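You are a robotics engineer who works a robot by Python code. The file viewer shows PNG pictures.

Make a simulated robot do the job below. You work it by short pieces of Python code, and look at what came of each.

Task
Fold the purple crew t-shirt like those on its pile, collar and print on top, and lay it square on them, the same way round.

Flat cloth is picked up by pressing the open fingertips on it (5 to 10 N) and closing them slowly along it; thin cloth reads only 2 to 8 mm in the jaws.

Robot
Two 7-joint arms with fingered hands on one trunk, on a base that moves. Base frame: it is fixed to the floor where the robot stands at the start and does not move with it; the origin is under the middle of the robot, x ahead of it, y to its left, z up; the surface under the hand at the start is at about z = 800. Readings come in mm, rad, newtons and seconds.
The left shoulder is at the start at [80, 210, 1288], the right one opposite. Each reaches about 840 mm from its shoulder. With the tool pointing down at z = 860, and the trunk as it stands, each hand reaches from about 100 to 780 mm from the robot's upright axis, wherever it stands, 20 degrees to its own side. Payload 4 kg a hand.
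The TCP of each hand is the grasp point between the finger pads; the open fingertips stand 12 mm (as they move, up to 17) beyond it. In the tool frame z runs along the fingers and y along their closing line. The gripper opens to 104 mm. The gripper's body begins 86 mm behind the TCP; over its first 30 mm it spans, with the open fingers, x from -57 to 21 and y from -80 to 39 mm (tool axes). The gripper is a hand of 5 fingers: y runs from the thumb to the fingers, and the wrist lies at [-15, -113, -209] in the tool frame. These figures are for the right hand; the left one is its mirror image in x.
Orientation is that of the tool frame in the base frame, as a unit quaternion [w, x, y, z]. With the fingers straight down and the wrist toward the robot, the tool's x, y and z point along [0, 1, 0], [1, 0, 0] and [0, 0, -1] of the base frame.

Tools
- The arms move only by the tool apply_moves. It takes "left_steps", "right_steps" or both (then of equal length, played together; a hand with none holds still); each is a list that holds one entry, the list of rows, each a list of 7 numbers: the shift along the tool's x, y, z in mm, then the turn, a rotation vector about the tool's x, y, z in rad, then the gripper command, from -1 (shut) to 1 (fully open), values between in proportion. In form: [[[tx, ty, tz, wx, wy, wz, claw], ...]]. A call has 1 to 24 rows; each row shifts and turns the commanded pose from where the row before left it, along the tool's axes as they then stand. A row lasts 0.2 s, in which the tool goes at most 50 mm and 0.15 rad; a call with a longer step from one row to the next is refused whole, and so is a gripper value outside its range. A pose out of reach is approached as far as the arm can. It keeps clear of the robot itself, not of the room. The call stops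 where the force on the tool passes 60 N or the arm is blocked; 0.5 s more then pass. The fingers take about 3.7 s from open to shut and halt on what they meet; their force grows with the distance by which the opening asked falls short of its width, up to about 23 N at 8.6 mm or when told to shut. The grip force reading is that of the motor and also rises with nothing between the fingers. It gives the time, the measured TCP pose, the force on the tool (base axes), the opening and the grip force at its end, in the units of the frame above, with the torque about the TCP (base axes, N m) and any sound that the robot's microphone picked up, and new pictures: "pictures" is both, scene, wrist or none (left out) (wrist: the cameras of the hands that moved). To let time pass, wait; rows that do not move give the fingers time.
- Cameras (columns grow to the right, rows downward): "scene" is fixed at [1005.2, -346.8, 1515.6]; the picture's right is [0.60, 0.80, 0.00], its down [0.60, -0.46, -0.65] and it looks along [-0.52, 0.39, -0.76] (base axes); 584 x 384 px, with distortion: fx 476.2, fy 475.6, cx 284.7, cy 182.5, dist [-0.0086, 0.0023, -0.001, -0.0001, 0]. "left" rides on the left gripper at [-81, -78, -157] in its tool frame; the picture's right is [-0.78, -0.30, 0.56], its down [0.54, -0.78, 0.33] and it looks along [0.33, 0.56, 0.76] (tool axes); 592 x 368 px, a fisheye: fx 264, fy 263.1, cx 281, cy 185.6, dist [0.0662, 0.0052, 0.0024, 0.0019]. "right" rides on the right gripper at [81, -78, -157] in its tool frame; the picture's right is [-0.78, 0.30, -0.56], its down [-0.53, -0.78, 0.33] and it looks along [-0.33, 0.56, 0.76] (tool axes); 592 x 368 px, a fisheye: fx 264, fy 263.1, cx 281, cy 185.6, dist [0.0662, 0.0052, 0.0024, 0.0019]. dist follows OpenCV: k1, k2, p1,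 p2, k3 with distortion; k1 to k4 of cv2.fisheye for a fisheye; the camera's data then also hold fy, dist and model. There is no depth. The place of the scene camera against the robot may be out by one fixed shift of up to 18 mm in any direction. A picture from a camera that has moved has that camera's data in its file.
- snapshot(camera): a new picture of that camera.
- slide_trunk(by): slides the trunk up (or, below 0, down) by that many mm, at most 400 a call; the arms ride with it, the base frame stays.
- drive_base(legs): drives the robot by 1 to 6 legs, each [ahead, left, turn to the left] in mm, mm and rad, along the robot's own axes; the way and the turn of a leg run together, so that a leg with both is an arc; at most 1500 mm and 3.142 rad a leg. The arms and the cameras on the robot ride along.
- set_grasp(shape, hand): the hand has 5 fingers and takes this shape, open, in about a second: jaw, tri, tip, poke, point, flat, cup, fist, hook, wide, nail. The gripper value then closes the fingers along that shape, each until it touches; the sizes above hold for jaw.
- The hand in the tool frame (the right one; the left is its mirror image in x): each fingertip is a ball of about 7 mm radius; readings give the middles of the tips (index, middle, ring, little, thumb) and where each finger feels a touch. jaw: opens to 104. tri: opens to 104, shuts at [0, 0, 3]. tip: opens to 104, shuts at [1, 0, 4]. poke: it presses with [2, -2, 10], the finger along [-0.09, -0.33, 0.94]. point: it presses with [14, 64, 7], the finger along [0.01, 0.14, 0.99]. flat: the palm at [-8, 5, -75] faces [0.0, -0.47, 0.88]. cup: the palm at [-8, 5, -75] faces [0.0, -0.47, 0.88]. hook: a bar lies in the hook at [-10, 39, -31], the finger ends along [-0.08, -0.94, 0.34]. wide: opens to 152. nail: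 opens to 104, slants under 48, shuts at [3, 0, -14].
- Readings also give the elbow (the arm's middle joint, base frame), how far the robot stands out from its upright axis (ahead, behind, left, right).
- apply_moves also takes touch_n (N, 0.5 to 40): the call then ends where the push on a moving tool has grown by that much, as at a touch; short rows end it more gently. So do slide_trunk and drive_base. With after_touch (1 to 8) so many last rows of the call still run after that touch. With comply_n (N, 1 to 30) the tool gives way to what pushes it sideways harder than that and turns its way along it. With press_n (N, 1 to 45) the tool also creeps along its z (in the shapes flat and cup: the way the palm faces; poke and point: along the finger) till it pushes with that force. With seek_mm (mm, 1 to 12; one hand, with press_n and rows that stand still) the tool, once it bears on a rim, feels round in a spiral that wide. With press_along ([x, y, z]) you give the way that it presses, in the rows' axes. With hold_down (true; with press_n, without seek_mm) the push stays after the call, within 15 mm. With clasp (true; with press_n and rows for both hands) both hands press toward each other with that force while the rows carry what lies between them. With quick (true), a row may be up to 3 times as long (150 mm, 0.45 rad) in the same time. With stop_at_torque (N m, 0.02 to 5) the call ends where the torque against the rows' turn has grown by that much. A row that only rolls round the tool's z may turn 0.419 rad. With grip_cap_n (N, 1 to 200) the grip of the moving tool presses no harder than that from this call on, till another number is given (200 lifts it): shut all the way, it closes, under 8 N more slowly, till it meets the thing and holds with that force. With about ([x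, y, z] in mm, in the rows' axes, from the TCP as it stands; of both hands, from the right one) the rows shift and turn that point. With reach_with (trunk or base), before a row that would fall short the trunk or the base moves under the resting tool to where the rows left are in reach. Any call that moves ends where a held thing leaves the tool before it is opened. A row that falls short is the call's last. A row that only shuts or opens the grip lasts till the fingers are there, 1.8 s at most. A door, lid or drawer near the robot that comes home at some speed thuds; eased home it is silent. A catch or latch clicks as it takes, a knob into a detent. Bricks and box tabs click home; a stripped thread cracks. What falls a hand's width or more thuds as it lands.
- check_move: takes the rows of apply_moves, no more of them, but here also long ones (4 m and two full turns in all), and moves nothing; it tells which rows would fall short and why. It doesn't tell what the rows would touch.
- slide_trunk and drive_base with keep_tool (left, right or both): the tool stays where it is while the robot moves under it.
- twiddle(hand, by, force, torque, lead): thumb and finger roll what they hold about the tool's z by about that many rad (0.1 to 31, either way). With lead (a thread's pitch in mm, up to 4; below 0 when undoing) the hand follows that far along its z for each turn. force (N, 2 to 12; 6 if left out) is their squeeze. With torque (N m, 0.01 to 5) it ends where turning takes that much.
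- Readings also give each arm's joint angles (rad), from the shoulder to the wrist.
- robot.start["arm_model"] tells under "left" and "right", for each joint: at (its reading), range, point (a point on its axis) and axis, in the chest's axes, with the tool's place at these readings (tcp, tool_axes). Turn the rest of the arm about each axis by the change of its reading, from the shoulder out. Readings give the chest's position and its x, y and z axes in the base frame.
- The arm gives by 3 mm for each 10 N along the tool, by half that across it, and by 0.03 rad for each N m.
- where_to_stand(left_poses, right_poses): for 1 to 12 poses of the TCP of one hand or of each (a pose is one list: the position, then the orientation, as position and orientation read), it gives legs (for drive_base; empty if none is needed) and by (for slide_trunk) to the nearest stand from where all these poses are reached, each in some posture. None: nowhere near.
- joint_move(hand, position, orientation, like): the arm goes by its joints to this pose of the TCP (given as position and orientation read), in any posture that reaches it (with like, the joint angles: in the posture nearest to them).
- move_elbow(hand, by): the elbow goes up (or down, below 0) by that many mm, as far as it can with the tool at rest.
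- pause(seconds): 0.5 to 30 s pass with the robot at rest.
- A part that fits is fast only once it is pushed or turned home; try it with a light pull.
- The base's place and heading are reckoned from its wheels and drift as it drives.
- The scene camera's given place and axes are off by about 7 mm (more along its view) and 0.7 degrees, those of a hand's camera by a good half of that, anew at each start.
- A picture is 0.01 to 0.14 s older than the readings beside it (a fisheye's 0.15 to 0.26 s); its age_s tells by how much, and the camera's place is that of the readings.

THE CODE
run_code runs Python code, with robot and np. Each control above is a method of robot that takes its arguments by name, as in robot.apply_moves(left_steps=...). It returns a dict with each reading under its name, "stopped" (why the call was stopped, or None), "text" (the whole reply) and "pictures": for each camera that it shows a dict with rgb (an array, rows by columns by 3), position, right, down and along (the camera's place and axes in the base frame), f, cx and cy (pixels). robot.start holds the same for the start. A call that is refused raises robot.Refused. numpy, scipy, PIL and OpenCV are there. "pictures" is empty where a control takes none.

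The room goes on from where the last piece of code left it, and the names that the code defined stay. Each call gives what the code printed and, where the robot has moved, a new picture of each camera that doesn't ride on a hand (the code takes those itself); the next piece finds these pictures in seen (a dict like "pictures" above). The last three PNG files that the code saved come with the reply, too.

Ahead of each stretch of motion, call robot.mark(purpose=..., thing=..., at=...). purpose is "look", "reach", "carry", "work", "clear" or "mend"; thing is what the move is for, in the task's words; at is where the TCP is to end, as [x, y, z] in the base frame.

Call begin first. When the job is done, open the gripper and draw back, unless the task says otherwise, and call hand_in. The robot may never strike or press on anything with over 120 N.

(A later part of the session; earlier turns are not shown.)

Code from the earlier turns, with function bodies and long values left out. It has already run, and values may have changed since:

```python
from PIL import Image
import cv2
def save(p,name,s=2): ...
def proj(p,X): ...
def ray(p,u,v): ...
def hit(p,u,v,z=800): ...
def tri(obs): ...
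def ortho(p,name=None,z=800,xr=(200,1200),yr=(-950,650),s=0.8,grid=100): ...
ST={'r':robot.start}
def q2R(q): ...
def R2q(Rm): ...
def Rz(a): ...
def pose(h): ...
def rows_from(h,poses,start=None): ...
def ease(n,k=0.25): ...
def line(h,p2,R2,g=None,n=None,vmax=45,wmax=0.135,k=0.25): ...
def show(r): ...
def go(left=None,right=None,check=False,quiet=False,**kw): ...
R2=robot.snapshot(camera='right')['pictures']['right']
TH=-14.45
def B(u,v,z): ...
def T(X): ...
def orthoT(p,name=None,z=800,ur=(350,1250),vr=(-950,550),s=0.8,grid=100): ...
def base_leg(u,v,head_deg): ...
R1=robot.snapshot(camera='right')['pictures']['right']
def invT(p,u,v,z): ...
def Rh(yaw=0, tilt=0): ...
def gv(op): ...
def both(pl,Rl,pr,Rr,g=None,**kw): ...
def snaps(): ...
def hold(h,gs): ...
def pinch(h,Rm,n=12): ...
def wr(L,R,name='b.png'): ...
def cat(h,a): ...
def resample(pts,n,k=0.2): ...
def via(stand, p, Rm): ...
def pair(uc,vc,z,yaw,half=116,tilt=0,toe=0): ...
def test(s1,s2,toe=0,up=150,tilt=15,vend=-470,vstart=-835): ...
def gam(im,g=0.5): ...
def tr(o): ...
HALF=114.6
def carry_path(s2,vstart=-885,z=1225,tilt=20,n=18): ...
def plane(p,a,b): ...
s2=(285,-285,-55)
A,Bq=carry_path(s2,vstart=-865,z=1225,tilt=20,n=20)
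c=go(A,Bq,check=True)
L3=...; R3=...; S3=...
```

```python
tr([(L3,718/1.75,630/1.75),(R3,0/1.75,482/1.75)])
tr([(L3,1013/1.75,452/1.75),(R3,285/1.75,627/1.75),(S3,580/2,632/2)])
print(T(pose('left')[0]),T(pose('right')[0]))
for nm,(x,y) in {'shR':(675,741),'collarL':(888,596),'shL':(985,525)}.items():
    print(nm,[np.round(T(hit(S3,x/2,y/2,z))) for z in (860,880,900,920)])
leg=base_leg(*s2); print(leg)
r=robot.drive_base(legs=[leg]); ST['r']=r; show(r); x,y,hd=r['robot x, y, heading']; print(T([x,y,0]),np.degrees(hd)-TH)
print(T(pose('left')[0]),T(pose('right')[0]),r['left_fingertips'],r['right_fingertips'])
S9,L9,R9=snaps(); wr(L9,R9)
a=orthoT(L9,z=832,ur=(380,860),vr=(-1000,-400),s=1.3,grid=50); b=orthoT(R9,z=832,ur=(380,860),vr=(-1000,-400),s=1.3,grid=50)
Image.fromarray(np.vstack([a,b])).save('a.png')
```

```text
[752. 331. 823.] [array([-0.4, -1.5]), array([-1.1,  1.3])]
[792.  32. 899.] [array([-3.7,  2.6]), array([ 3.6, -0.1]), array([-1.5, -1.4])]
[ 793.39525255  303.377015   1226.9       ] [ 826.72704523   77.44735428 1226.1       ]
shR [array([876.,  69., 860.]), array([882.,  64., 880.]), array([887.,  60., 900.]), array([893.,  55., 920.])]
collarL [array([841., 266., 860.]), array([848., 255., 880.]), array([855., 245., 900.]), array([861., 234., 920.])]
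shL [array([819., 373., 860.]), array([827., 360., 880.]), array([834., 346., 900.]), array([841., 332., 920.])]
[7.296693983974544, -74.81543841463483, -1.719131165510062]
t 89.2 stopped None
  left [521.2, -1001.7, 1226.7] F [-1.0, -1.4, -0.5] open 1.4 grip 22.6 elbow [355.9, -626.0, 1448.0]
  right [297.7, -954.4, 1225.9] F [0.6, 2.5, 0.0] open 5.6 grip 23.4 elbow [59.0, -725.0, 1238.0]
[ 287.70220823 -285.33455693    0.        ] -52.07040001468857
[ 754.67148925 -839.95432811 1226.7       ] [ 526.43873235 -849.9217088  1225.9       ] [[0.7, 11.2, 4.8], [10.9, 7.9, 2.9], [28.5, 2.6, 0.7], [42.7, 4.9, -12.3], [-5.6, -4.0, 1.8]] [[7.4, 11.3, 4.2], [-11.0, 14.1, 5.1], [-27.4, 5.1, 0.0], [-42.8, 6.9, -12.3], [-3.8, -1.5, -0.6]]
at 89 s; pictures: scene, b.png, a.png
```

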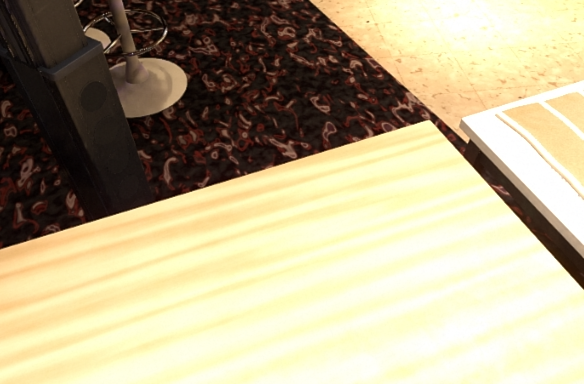

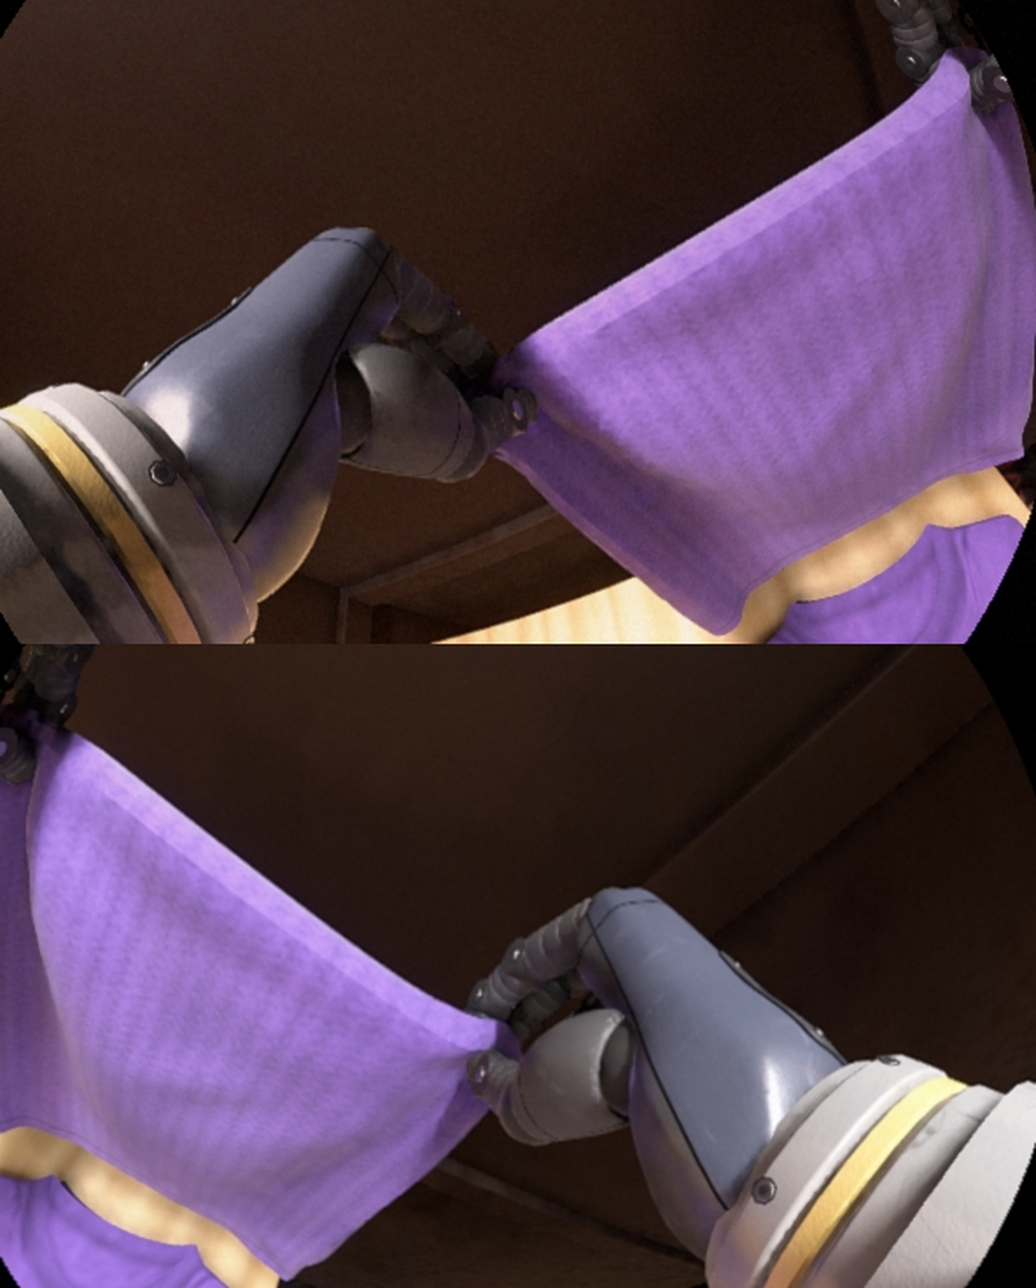

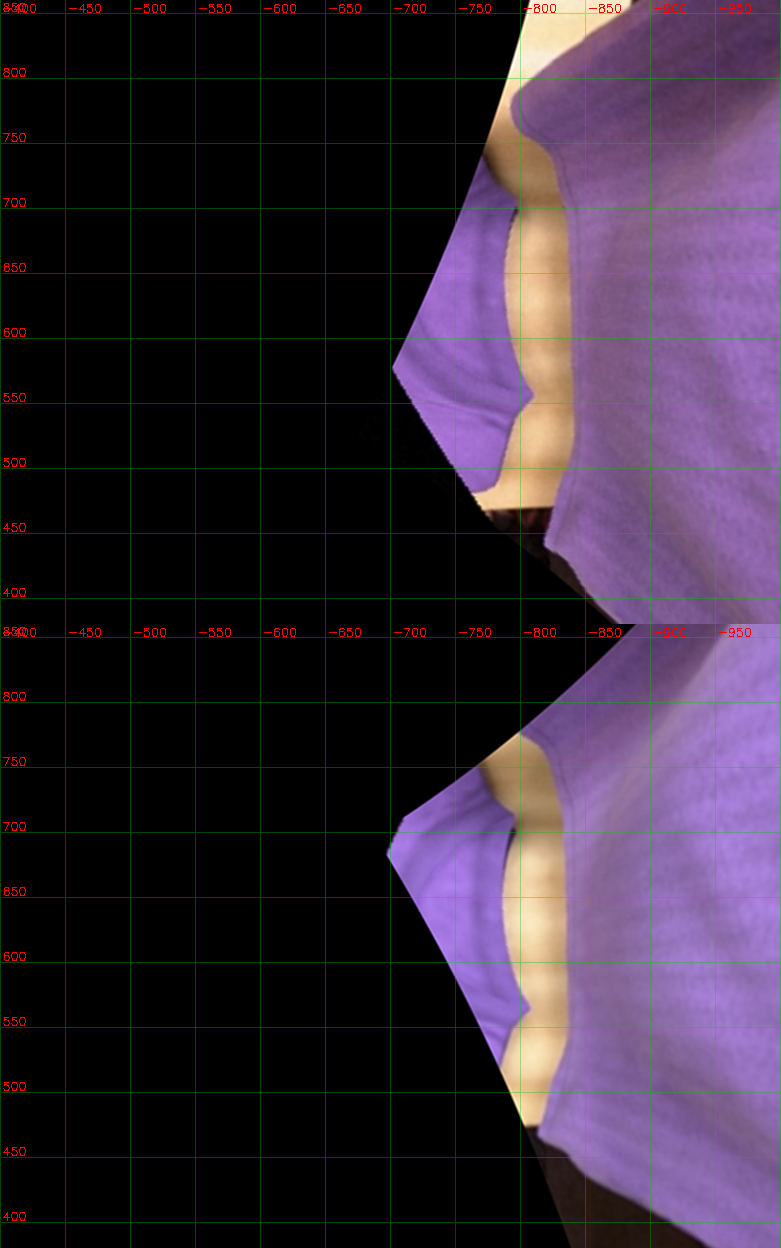

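```python
def edge_pts(p,u_list=None,v_list=None,z=800,span=25,c0=None):
    out=[]
    g=cv2.cvtColor(p['rgb'],cv2.COLOR_RGB2GRAY).astype(np.float32)
    ts=np.arange(-span,span,0.5)
    for w in (u_list if u_list is not None else v_list):
        X=np.array([B(w,c0+t,z) if u_list is not None else B(c0+t,w,z) for t in ts])
        uv=proj(p,X).astype(np.float32)
        if uv.min()<2 or uv[:,0].max()>589 or uv[:,1].max()>365: continue
        I=cv2.remap(g,uv[None,:,0],uv[None,:,1],cv2.INTER_LINEAR)[0]
        if I[-1]-I[0]<60: continue
        m=(I[:8].mean()+I[-8:].mean())/2; k=np.argmax(I>m); out.append((w,round(c0+ts[k],1)))
    return out
print('end edge L9',edge_pts(L9,u_list=range(860,1100,20),c0=-890))
print('end edge R1',edge_pts(R1,u_list=range(560,1050,60),c0=-908))
print('end edge R2',edge_pts(R2,u_list=range(460,950,60),c0=-908))
print('front L9',edge_pts(L9,v_list=range(-790,-890,-10),c0=455,span=14))
print('front R9',edge_pts(R9,v_list=range(-790,-890,-10),c0=455,span=14))
print('front R1',edge_pts(R1,v_list=range(-380,-760,-60),c0=443,span=10))
print('front R2',edge_pts(R2,v_list=range(-300,-900,-60),c0=440,span=10))
print('corner',np.round(T(hit(L9,993/1.75,466/1.75,800))))
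tr([(L9,928/1.75,524/1.75),(R9,196/1.75,601/1.75)])
tr([(L9,795/1.75,602/1.75),(R9,56/1.75,531/1.75)])
tr([(R2,514/2,125/2),(R1,499/2,186/2)])
tr([(R2,577/2,222/2),(R1,590/2,286/2)])
tr([(L9,1022/1.75,456/1.75),(R9,289/1.75,637/1.75)])
tr([(L9,880/1.75,510/1.75),(R9,150/1.75,545/1.75)])
a=orthoT(L9,z=800,ur=(400,1150),vr=(-1000,-650),s=1.5,grid=50); b=orthoT(R9,z=800,ur=(400,1150),vr=(-1000,-650),s=1.5,grid=50)
Image.fromarray(np.hstack([a,b])).save('a.png')
A_=cv2.resize(gam(L9['rgb'][150:300,210:380]),None,fx=4,fy=4,interpolation=cv2.INTER_CUBIC)
Bb=cv2.resize(gam(R9['rgb'][150:300,210:380]),None,fx=4,fy=4,interpolation=cv2.INTER_CUBIC)
C=cv2.resize(gam(R9['rgb'][0:100,0:113]),(680,600),interpolation=cv2.INTER_CUBIC)
D=cv2.resize(gam(L9['rgb'][0:100,479:592]),(680,600),interpolation=cv2.INTER_CUBIC)
Image.fromarray(np.vstack([np.hstack([A_,Bb]),np.hstack([C,D])])).save('b.png')
```

```text
end edge L9 [(860, np.float64(-885.5)), (880, np.float64(-894.5)), (900, np.float64(-894.0)), (920, np.float64(-893.0)), (940, np.float64(-892.5)), (960, np.float64(-891.5)), (980, np.float64(-890.5)), (1000, np.float64(-889.5)), (1020, np.float64(-888.0)), (1040, np.float64(-887.5)), (1060, np.float64(-886.5)), (1080, np.float64(-885.5))]
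end edge R1 [(560, np.float64(-914.5)), (620, np.float64(-913.0)), (680, np.float64(-913.0)), (740, np.float64(-912.5)), (800, np.float64(-912.0)), (860, np.float64(-911.0)), (920, np.float64(-911.5)), (980, np.float64(-910.0))]
end edge R2 [(460, np.float64(-914.5)), (520, np.float64(-914.0)), (580, np.float64(-914.5)), (640, np.float64(-913.5)), (700, np.float64(-914.5)), (760, np.float64(-914.0)), (820, np.float64(-914.0)), (880, np.float64(-913.5)), (940, np.float64(-914.0))]
front L9 [(-800, np.float64(457.0)), (-810, np.float64(458.0)), (-820, np.float64(458.0))]
front R9 [(-830, np.float64(451.0)), (-840, np.float64(446.5))]
front R1 [(-380, np.float64(443.0)), (-440, np.float64(444.0)), (-500, np.float64(444.0)), (-560, np.float64(444.0)), (-620, np.float64(444.0)), (-680, np.float64(444.0)), (-740, np.float64(444.5))]
front R2 [(-300, np.float64(435.5)), (-360, np.float64(435.5)), (-420, np.float64(435.0)), (-480, np.float64(434.0)), (-540, np.float64(434.5)), (-600, np.float64(434.5)), (-660, np.float64(434.0)), (-720, np.float64(434.5)), (-780, np.float64(434.5)), (-840, np.float64(434.5))]
corner [ 459. -832.  800.]
[ 567. -799.  886.] [array([0.3, 0.5]), array([ 0.2, -0.5])]
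[ 697. -787.  893.] [array([0., 0.]), array([ 0., -0.])]
[ 699. -843.  809.] [array([-1. ,  0.4]), array([ 1. , -0.6])]
[ 541. -842.  817.] [array([-0.4,  0.2]), array([ 0.4, -0.3])]
[ 498. -792.  959.] [array([0.6, 0.8]), array([ 0.3, -0.8])]
[ 618. -793. 1026.] [array([1.4, 2.1]), array([ 1. , -2.3])]
at 89 s; pictures: a.png, b.png
```

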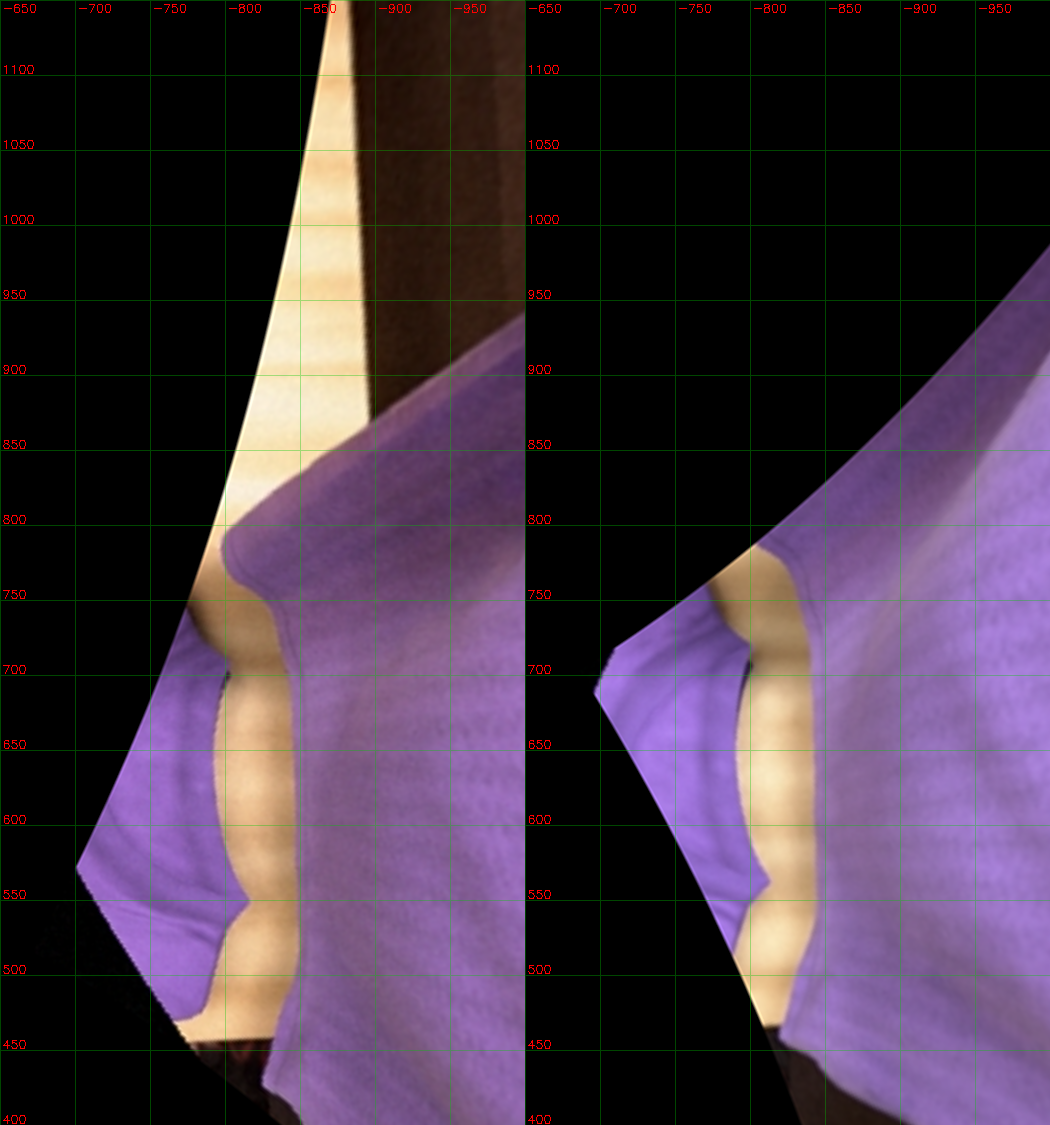

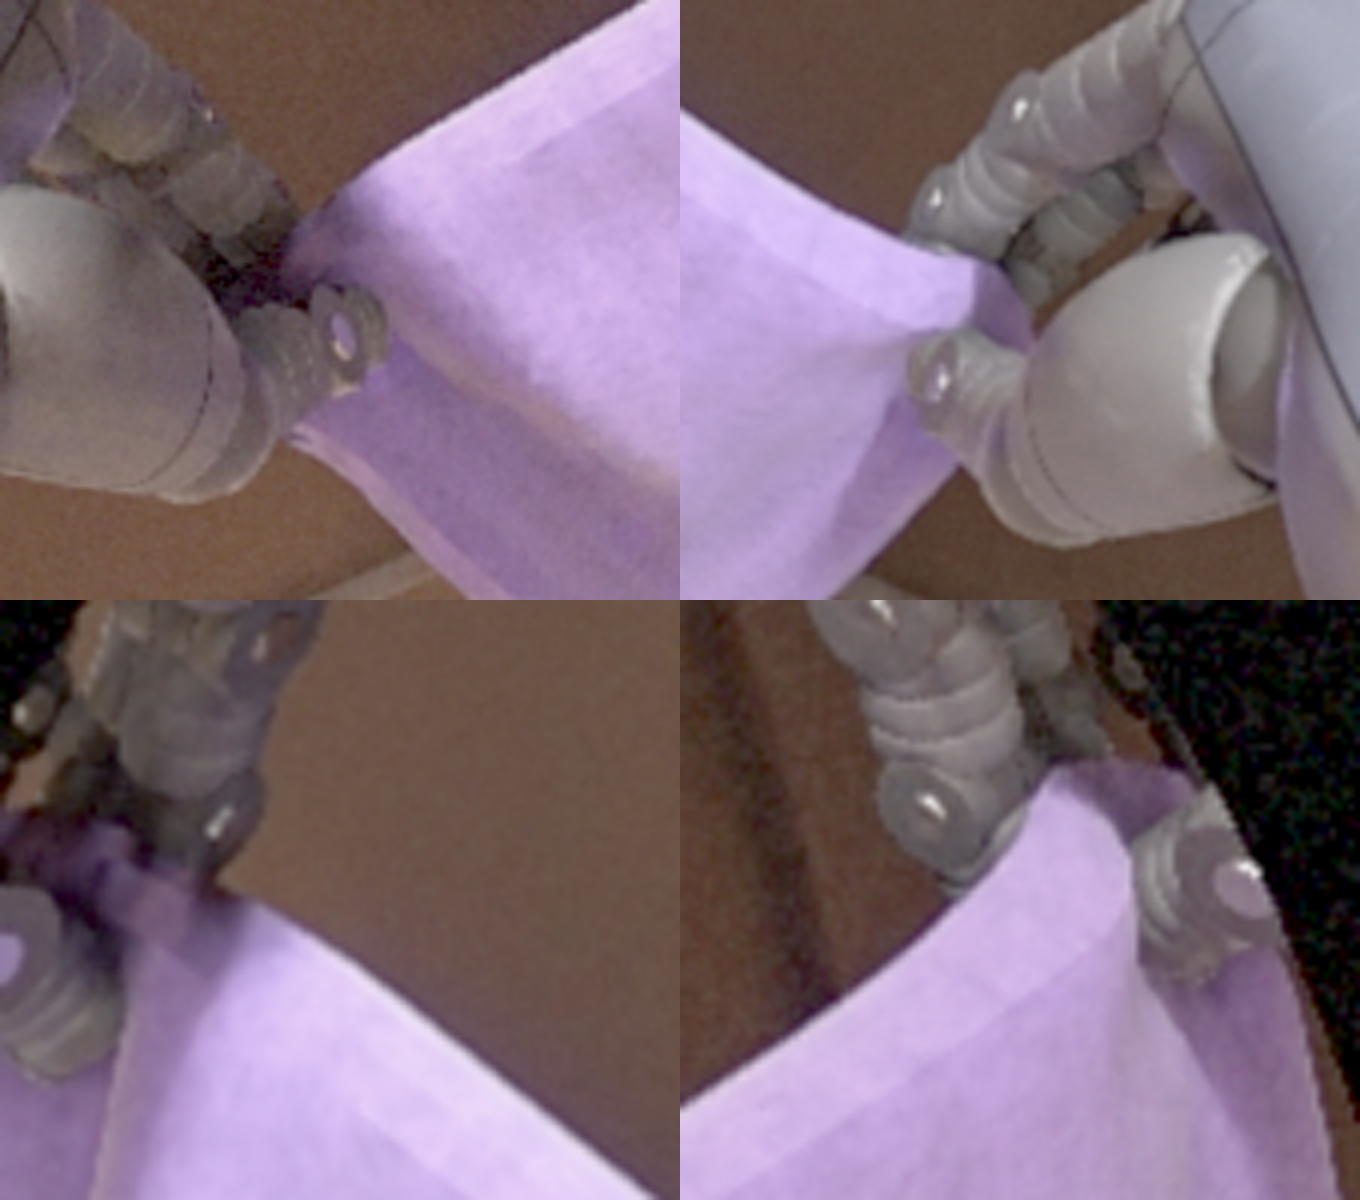

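```python
PF=np.array([608.,-441.]); PA=3.8
def onpile(s,z,tilt,lat=0,g=-1,half=HALF,dyaw=0):
    e=np.array([np.sin(np.radians(PA)),-np.cos(np.radians(PA))]); n=np.array([-e[1],e[0]])
    c=PF+e*s+n*lat
    l,r_=pair(c[0],c[1],z,-90+PA+dyaw,half=half,tilt=tilt)
    return (*l,g),(*r_,g)
way=np.array([(405,5,1226,20,-1.3),(418,2,1190,20,-0.6),(420,0,1145,20,0),(410,0,1130,20,0),(385,0,1126,20,0),(310,0,1124,20,0),(275,0,1112,20,0),(235,0,1085,20,0)])
pts=resample(way,15,0.15); print(np.round(pts).astype(int).tolist())
pp=[onpile(s,z,t,lat,dyaw=dy) for s,lat,z,t,dy in pts]
a=[p[0] for p in pp];b=[p[1] for p in pp]
rest=[onpile(s,z,t) for s,z,t in [(180,1035,19),(110,960,17),(50,890,16),(10,860,15),(-10,930,0)]]
c=go(a+[p[0] for p in rest],b+[p[1] for p in rest],check=True)
if 'every row is in reach' in c['text']:
    robot.mark(purpose='carry',thing='purple crew t-shirt',at=onpile(20,860,15)[1][0].tolist())
    r=go(a,b); print(r['left_fingertips'],r['right_fingertips'])
    S9,L9,R9=snaps(); wr(L9,R9)
    a_=orthoT(L9,z=834,ur=(380,860),vr=(-900,-300),s=1.3,grid=50); b_=orthoT(R9,z=834,ur=(380,860),vr=(-900,-300),s=1.3,grid=50)
    Image.fromarray(np.vstack([a_,b_])).save('a.png')
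```

```text
[[407, 5, 1221, 20, -1], [412, 3, 1207, 20, -1], [418, 2, 1186, 20, -1], [419, 1, 1164, 20, 0], [418, 0, 1142, 20, 0], [402, 0, 1129, 20, 0], [380, 0, 1126, 20, 0], [357, 0, 1125, 20, 0], [335, 0, 1125, 20, 0], [312, 0, 1124, 20, 0], [291, 0, 1117, 20, 0], [270, 0, 1109, 20, 0], [252, 0, 1096, 20, 0], [239, 0, 1088, 20, 0], [235, 0, 1085, 20, 0]]
every row is in reach
left fingertips at the last pose, as now bent (base frame): [[590.0, -603.0, 924.0], [602.0, -601.0, 926.0], [619.0, -599.0, 928.0], [634.0, -604.0, 941.0], [587.0, -586.0, 927.0]]
right fingertips at the last pose, as now bent (base frame): [[371.0, -561.0, 925.0], [353.0, -560.0, 924.0], [338.0, -549.0, 929.0], [323.0, -548.0, 941.0], [363.0, -546.0, 929.0]]
t 95.4 stopped None
  left [547.1, -830.7, 1084.1] F [-1.2, -1.7, -1.7] open 1.4 grip 23.1 elbow [329.0, -610.0, 1372.0]
  right [322.1, -788.9, 1084.7] F [4.2, 1.2, 0.5] open 5.6 grip 23.0 elbow [50.0, -618.0, 1160.0]
[[0.7, 11.2, 4.8], [10.9, 7.9, 2.9], [28.5, 2.6, 0.7], [42.7, 4.9, -12.3], [-5.6, -4.0, 1.8]] [[7.4, 11.3, 4.2], [-11.5, 13.1, 4.6], [-27.4, 5.1, 0.0], [-42.8, 6.9, -12.3], [-3.8, -1.5, -0.6]]
at 95 s; pictures: scene, b.png, a.png
```

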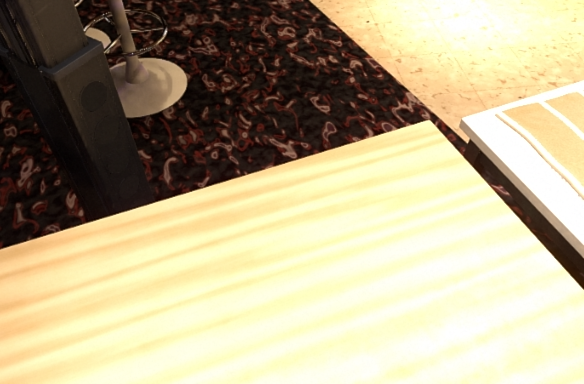

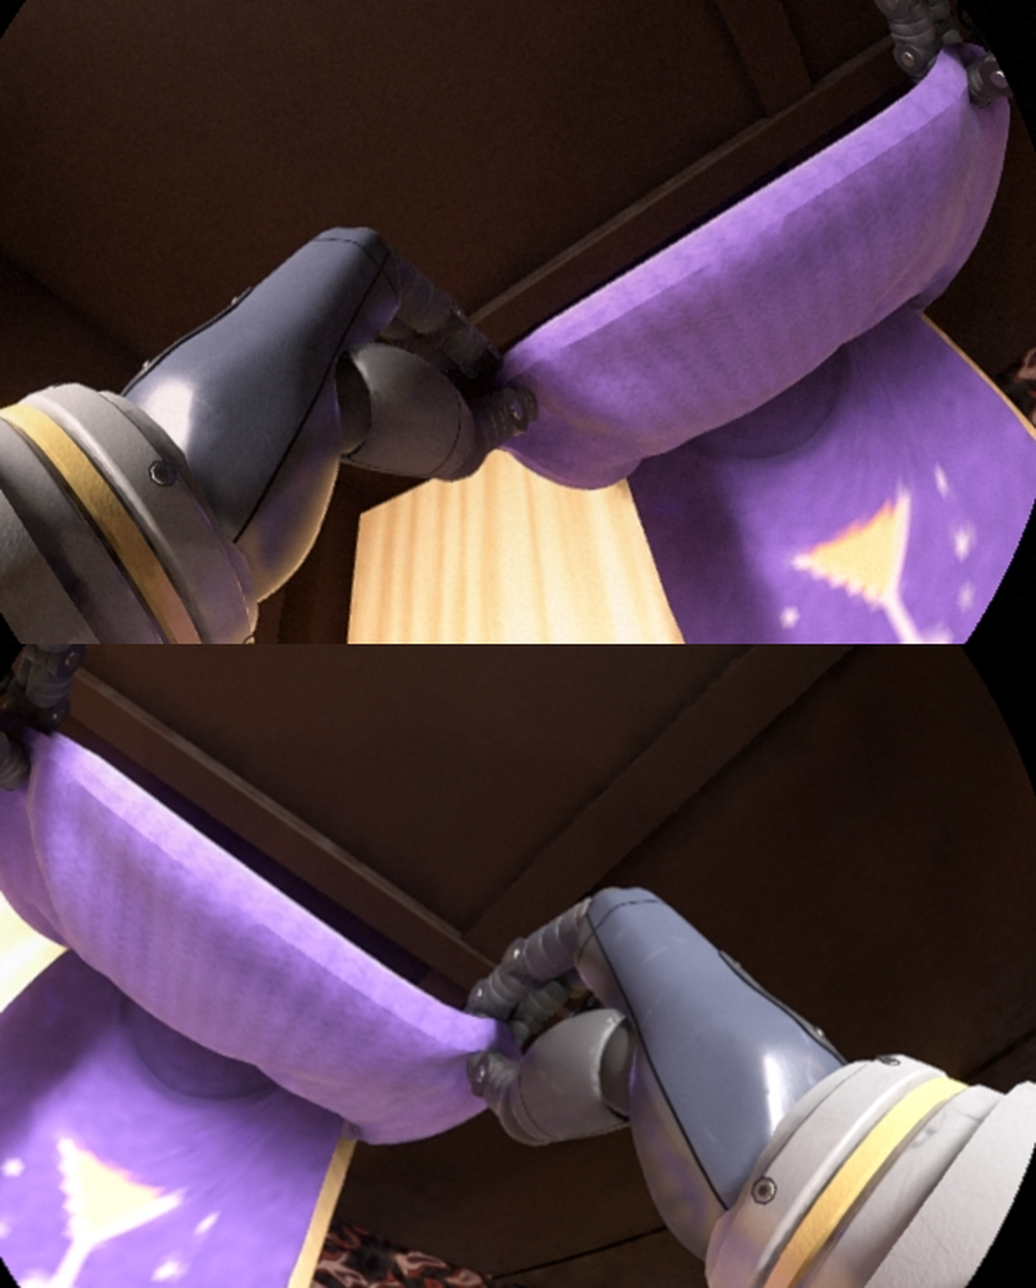

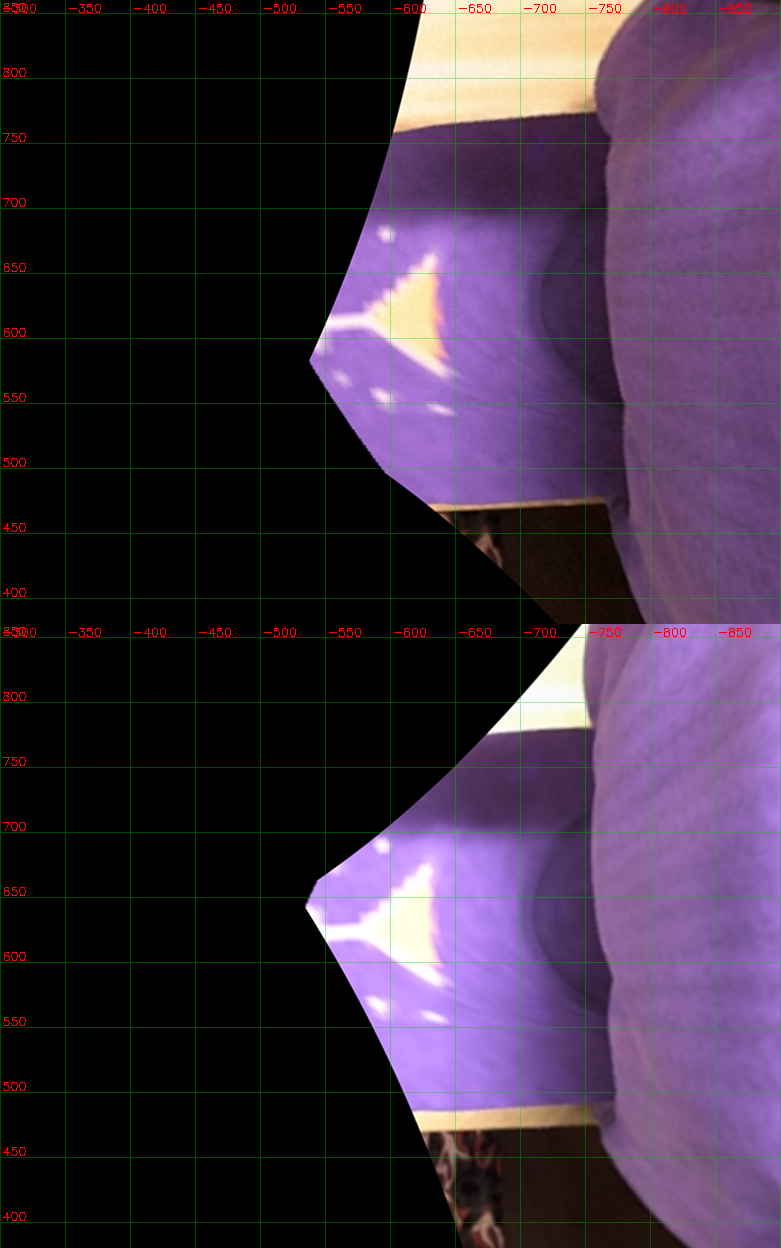

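```python
way=[(235,0,1084,20)]
for h in np.linspace(220,22,22):
    way.append((16+cat(h,16)+8*h/220,2,842+h,15+5*h/220))
way+=[(20,2,862,15)]
pts=resample(np.array(way),19,0.18); print(np.round(pts).astype(int).tolist())
pp=[onpile(s,z,t,lat) for s,lat,z,t in pts]
a=[p[0] for p in pp];b=[p[1] for p in pp]
c=go(a,b,check=True)
if 'every row is in reach' in c['text']:
    r=go(a,b); print(r['left_fingertips'],r['right_fingertips'])
    S9,L9,R9=snaps(); wr(L9,R9)
    a_=orthoT(L9,z=845,ur=(400,860),vr=(-900,-300),s=1.4,grid=50); b_=orthoT(R9,z=845,ur=(400,860),vr=(-900,-300),s=1.4,grid=50)
    Image.fromarray(np.vstack([a_,b_])).save('a.png')
    print(T(pose('left')[0]),T(pose('right')[0]))
```

```text
[[233, 0, 1082, 20], [226, 1, 1077, 20], [214, 1, 1068, 20], [199, 2, 1055, 20], [185, 2, 1041, 20], [171, 2, 1027, 19], [158, 2, 1012, 19], [144, 2, 998, 19], [130, 2, 984, 18], [117, 2, 969, 18], [103, 2, 954, 18], [90, 2, 940, 17], [77, 2, 925, 17], [63, 2, 910, 17], [51, 2, 895, 16], [38, 2, 879, 16], [30, 2, 867, 16], [23, 2, 863, 15], [20, 2, 862, 15]]
every row is in reach
left fingertips at the last pose, as now bent (base frame): [[588.0, -633.0, 861.0], [600.0, -631.0, 862.0], [618.0, -629.0, 862.0], [633.0, -630.0, 876.0], [586.0, -616.0, 860.0]]
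right fingertips at the last pose, as now bent (base frame): [[367.0, -590.0, 861.0], [349.0, -589.0, 861.0], [334.0, -578.0, 864.0], [320.0, -573.0, 876.0], [359.0, -575.0, 862.0]]
t 100.1 stopped None
  left [589.0, -628.8, 873.1] F [-1.2, -9.9, 26.1] open 2.4 grip 22.8 elbow [410.0, -540.0, 1219.0]
  right [363.6, -582.6, 872.4] F [1.6, -9.5, 24.1] open 6.3 grip 22.7 elbow [147.0, -556.0, 1161.0]
[[-0.3, 15.4, 6.1], [10.9, 10.8, 3.9], [28.5, 2.6, 0.7], [42.7, 4.9, -12.3], [-5.8, -3.3, 0.9]] [[6.8, 14.0, 4.8], [-11.4, 16.1, 5.1], [-27.4, 5.1, 0.0], [-42.8, 6.9, -12.3], [-2.5, 1.0, 0.0]]
[ 727.27507177 -461.93225692  873.1       ] [ 497.47690845 -473.43895653  872.4       ]
at 100 s; pictures: scene, b.png, a.png
```

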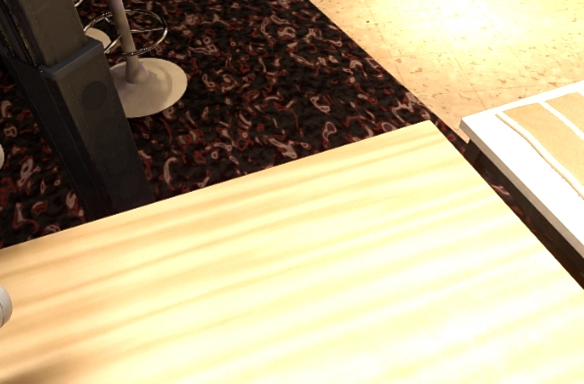

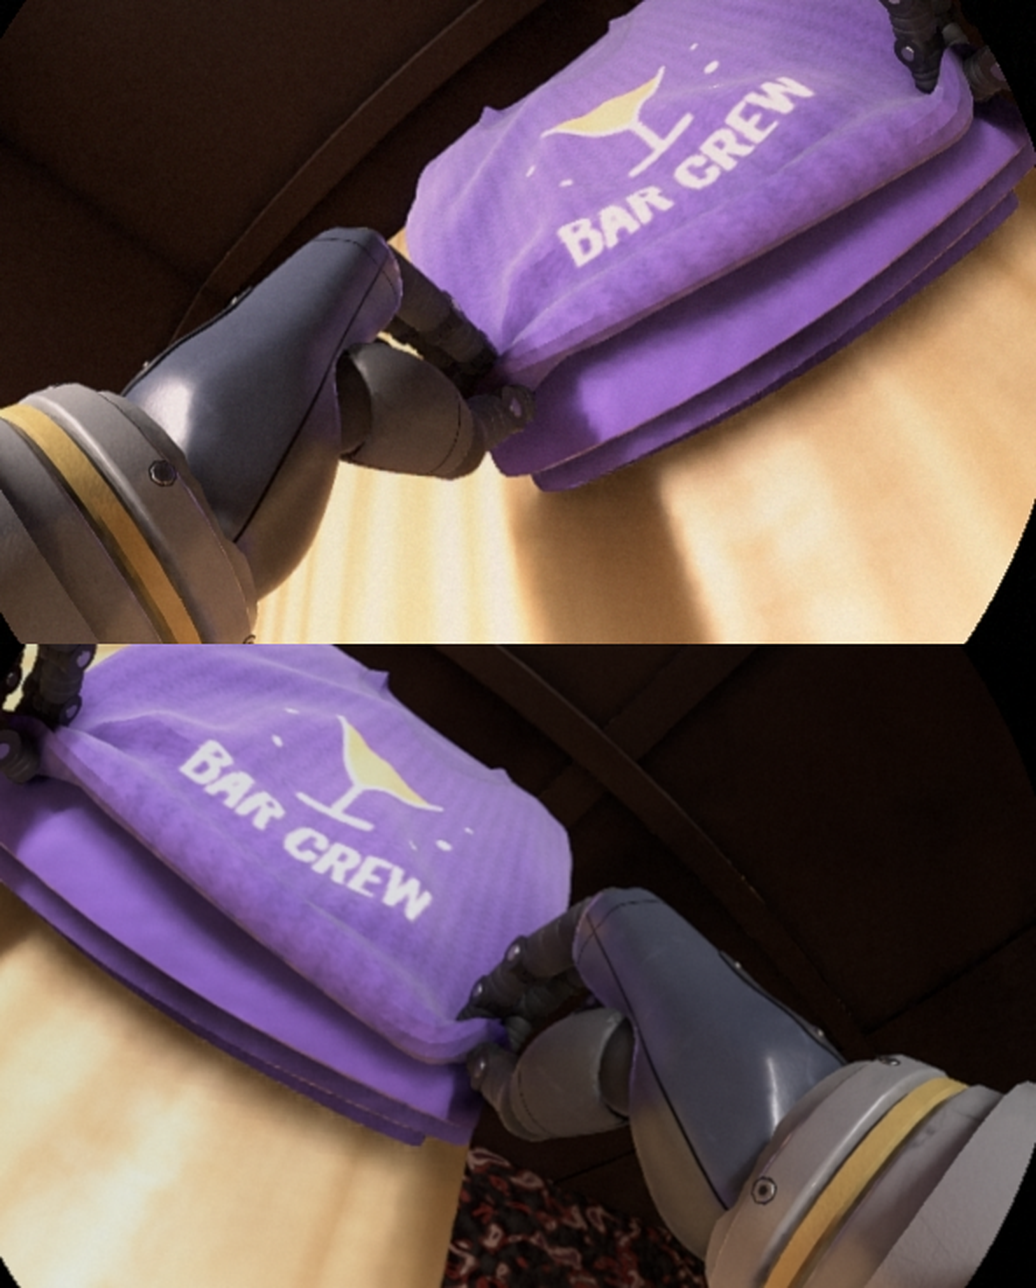

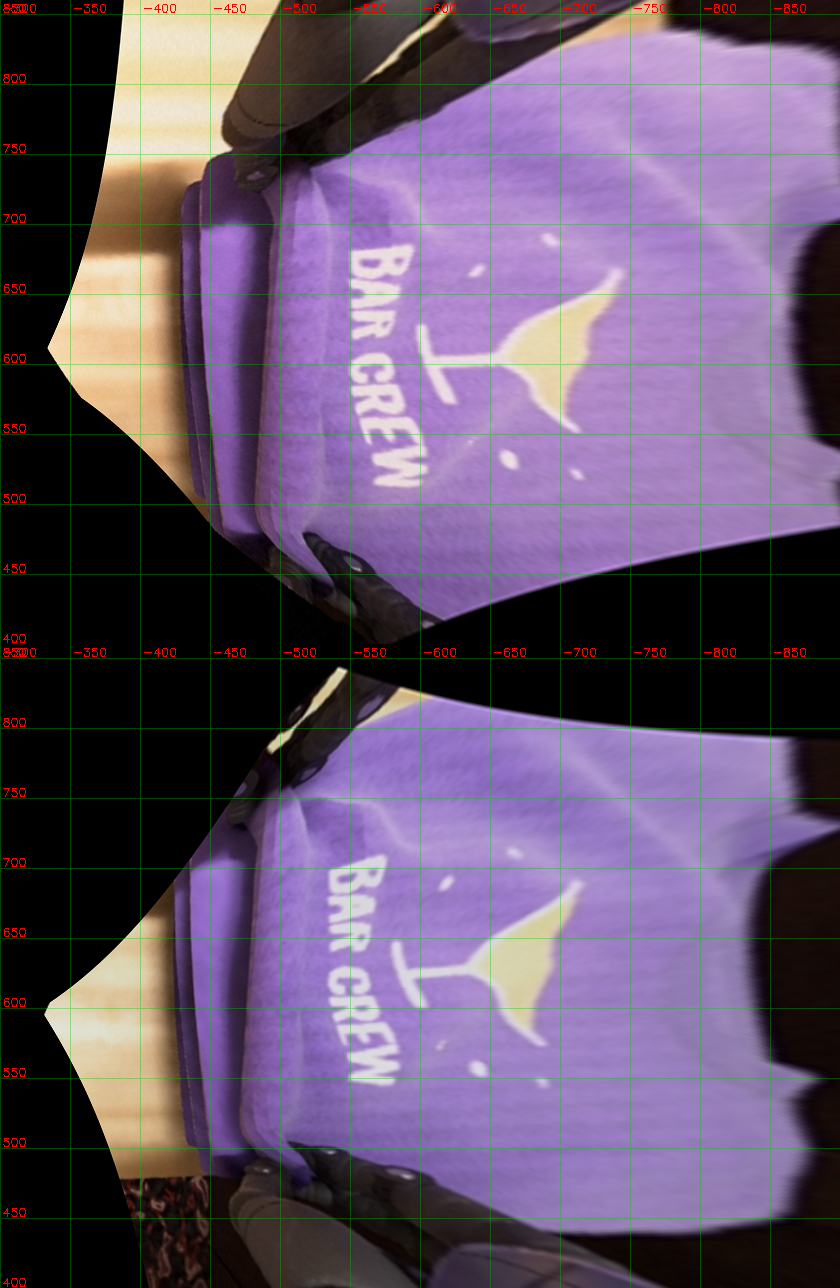

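```python
robot.mark(purpose='carry',thing='purple crew t-shirt',at=onpile(4,882,15,3)[1][0].tolist())
pp=[onpile(s,z,15,3) for s,z in [(26,879),(24,884),(19,885),(12,885),(6,884),(4,883)]]
r=go([p[0] for p in pp],[p[1] for p in pp]); print(r['left_fingertips'],r['right_fingertips'])
print(T(pose('left')[0]),T(pose('right')[0]))
S9,L9,R9=snaps(); wr(L9,R9)
a_=orthoT(L9,z=862,ur=(400,860),vr=(-900,-300),s=1.4,grid=50); b_=orthoT(R9,z=862,ur=(400,860),vr=(-900,-300),s=1.4,grid=50)
Image.fromarray(np.vstack([a_,b_])).save('a.png')
```

```text
t 101.6 stopped None
  left [594.6, -598.9, 876.5] F [-1.3, -4.9, 7.1] open 1.8 grip 22.8 elbow [407.0, -536.0, 1217.0]
  right [367.3, -557.8, 876.2] F [0.4, -1.9, 6.0] open 5.6 grip 23.0 elbow [150.0, -552.0, 1161.0]
[[-0.2, 14.8, 6.0], [10.0, 9.8, 3.2], [28.5, 2.6, 0.7], [42.7, 4.9, -12.3], [-4.8, -1.9, 1.4]] [[8.6, 13.0, 3.6], [-12.0, 12.9, 4.6], [-27.4, 5.1, 0.0], [-42.8, 6.9, -12.3], [-2.5, 1.0, 0.0]]
[ 725.23682236 -431.58072419  876.5       ] [ 494.87139279 -448.50020579  876.2       ]
at 102 s; pictures: scene, b.png, a.png
```

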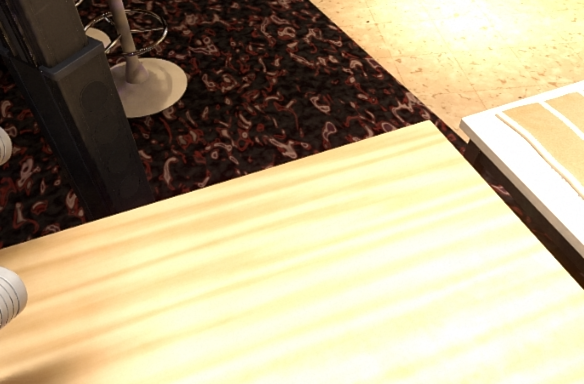

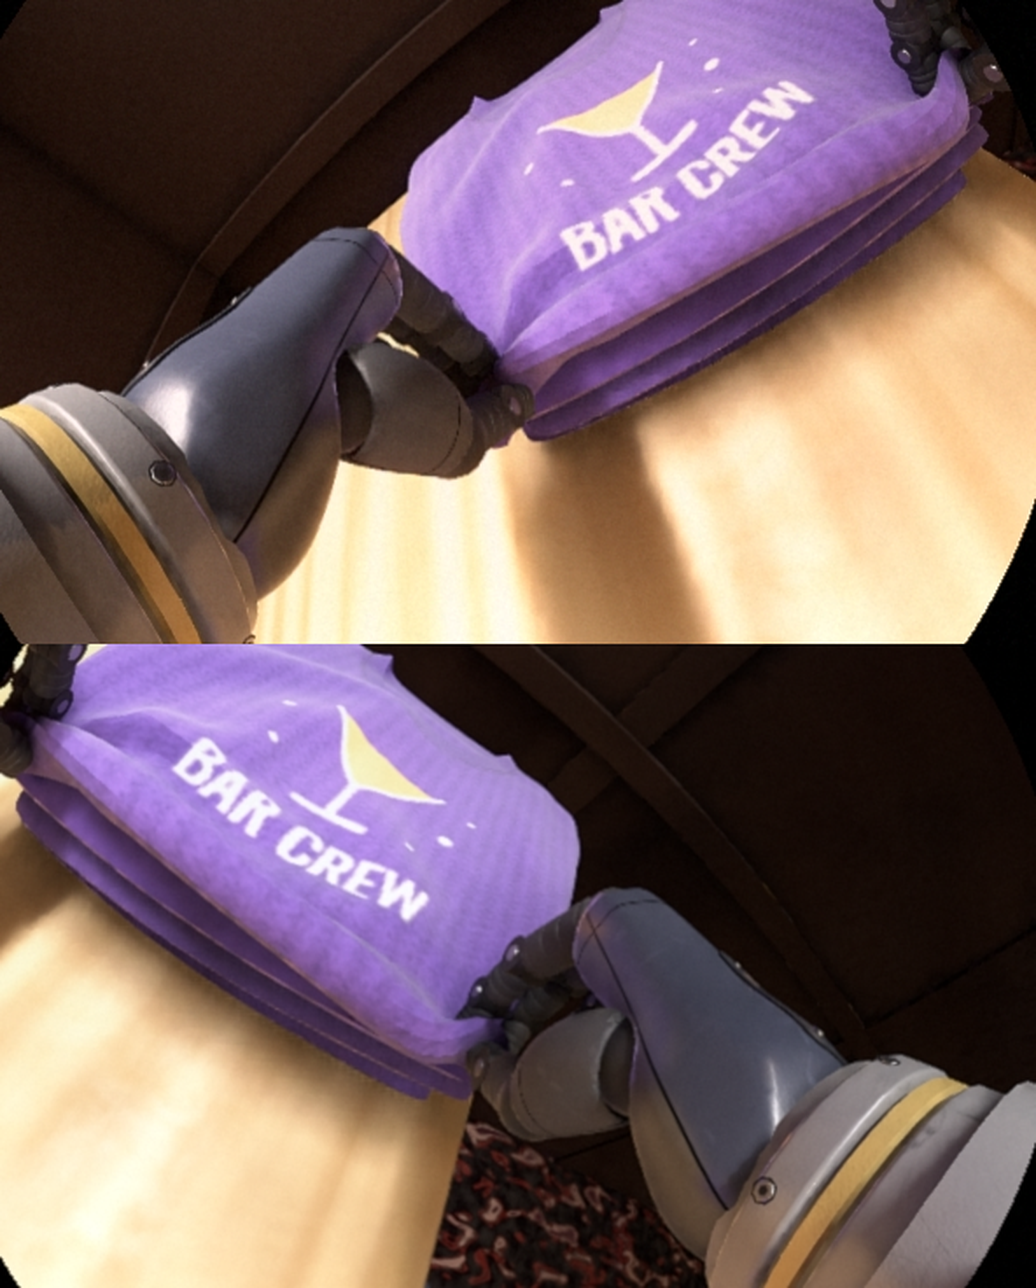

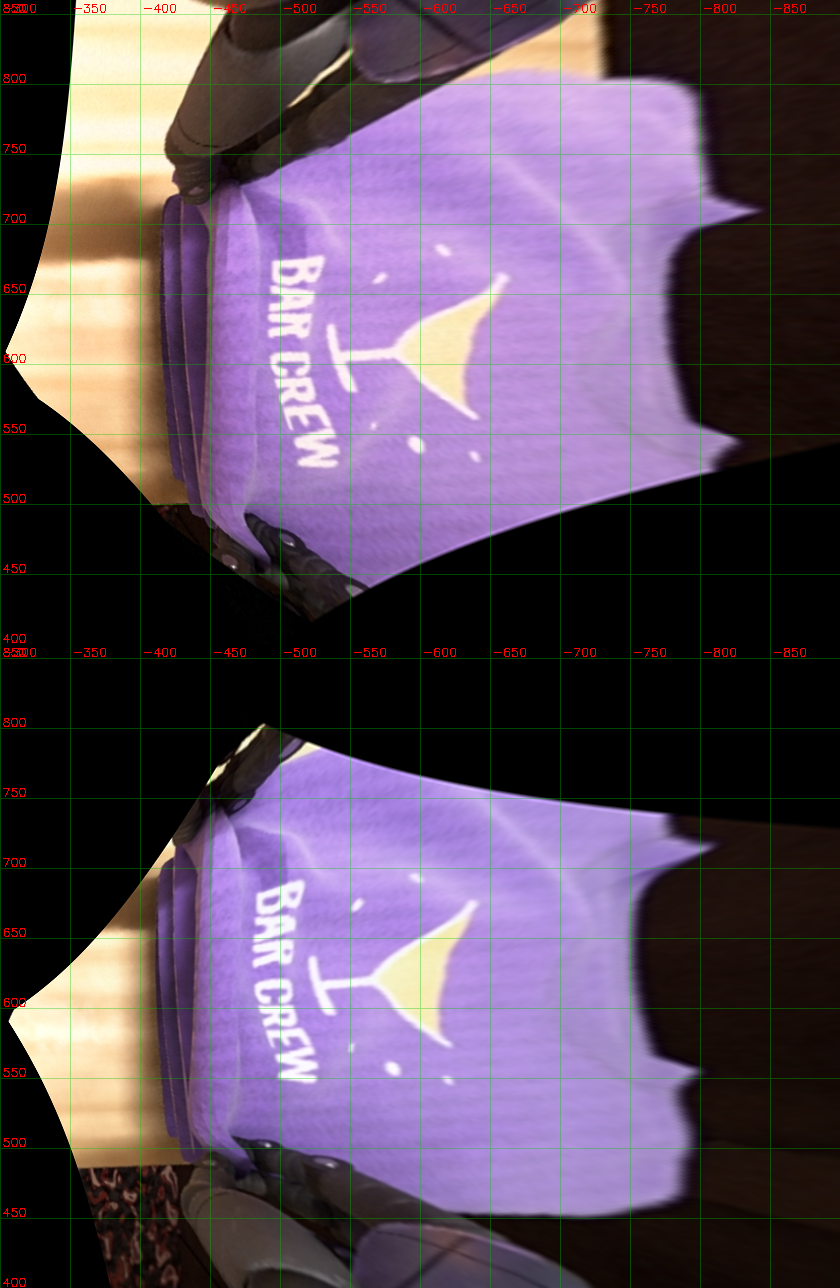

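```python
def enh(im):
    g=im.astype(np.float32); lum=g.mean(2); bl=cv2.GaussianBlur(lum,(0,0),12); sm=cv2.GaussianBlur(lum,(0,0),0.8)
    return np.clip(g+((sm-bl)*2.0)[...,None],0,255).astype(np.uint8)
Image.fromarray(cv2.resize(enh(L9['rgb'])[0:260,200:592],None,fx=3.4,fy=3.4,interpolation=cv2.INTER_CUBIC)).save('a.png')
Image.fromarray(cv2.resize(enh(R9['rgb'])[0:280,0:392],None,fx=3.4,fy=3.4,interpolation=cv2.INTER_CUBIC)).save('b.png')
print(T(L9['position']),T(R9['position']))
```

```text
[ 636.53705932 -323.80502174 1011.4       ] [ 569.00552646 -329.43459268 1009.5       ]
at 102 s; pictures: a.png, b.png
```

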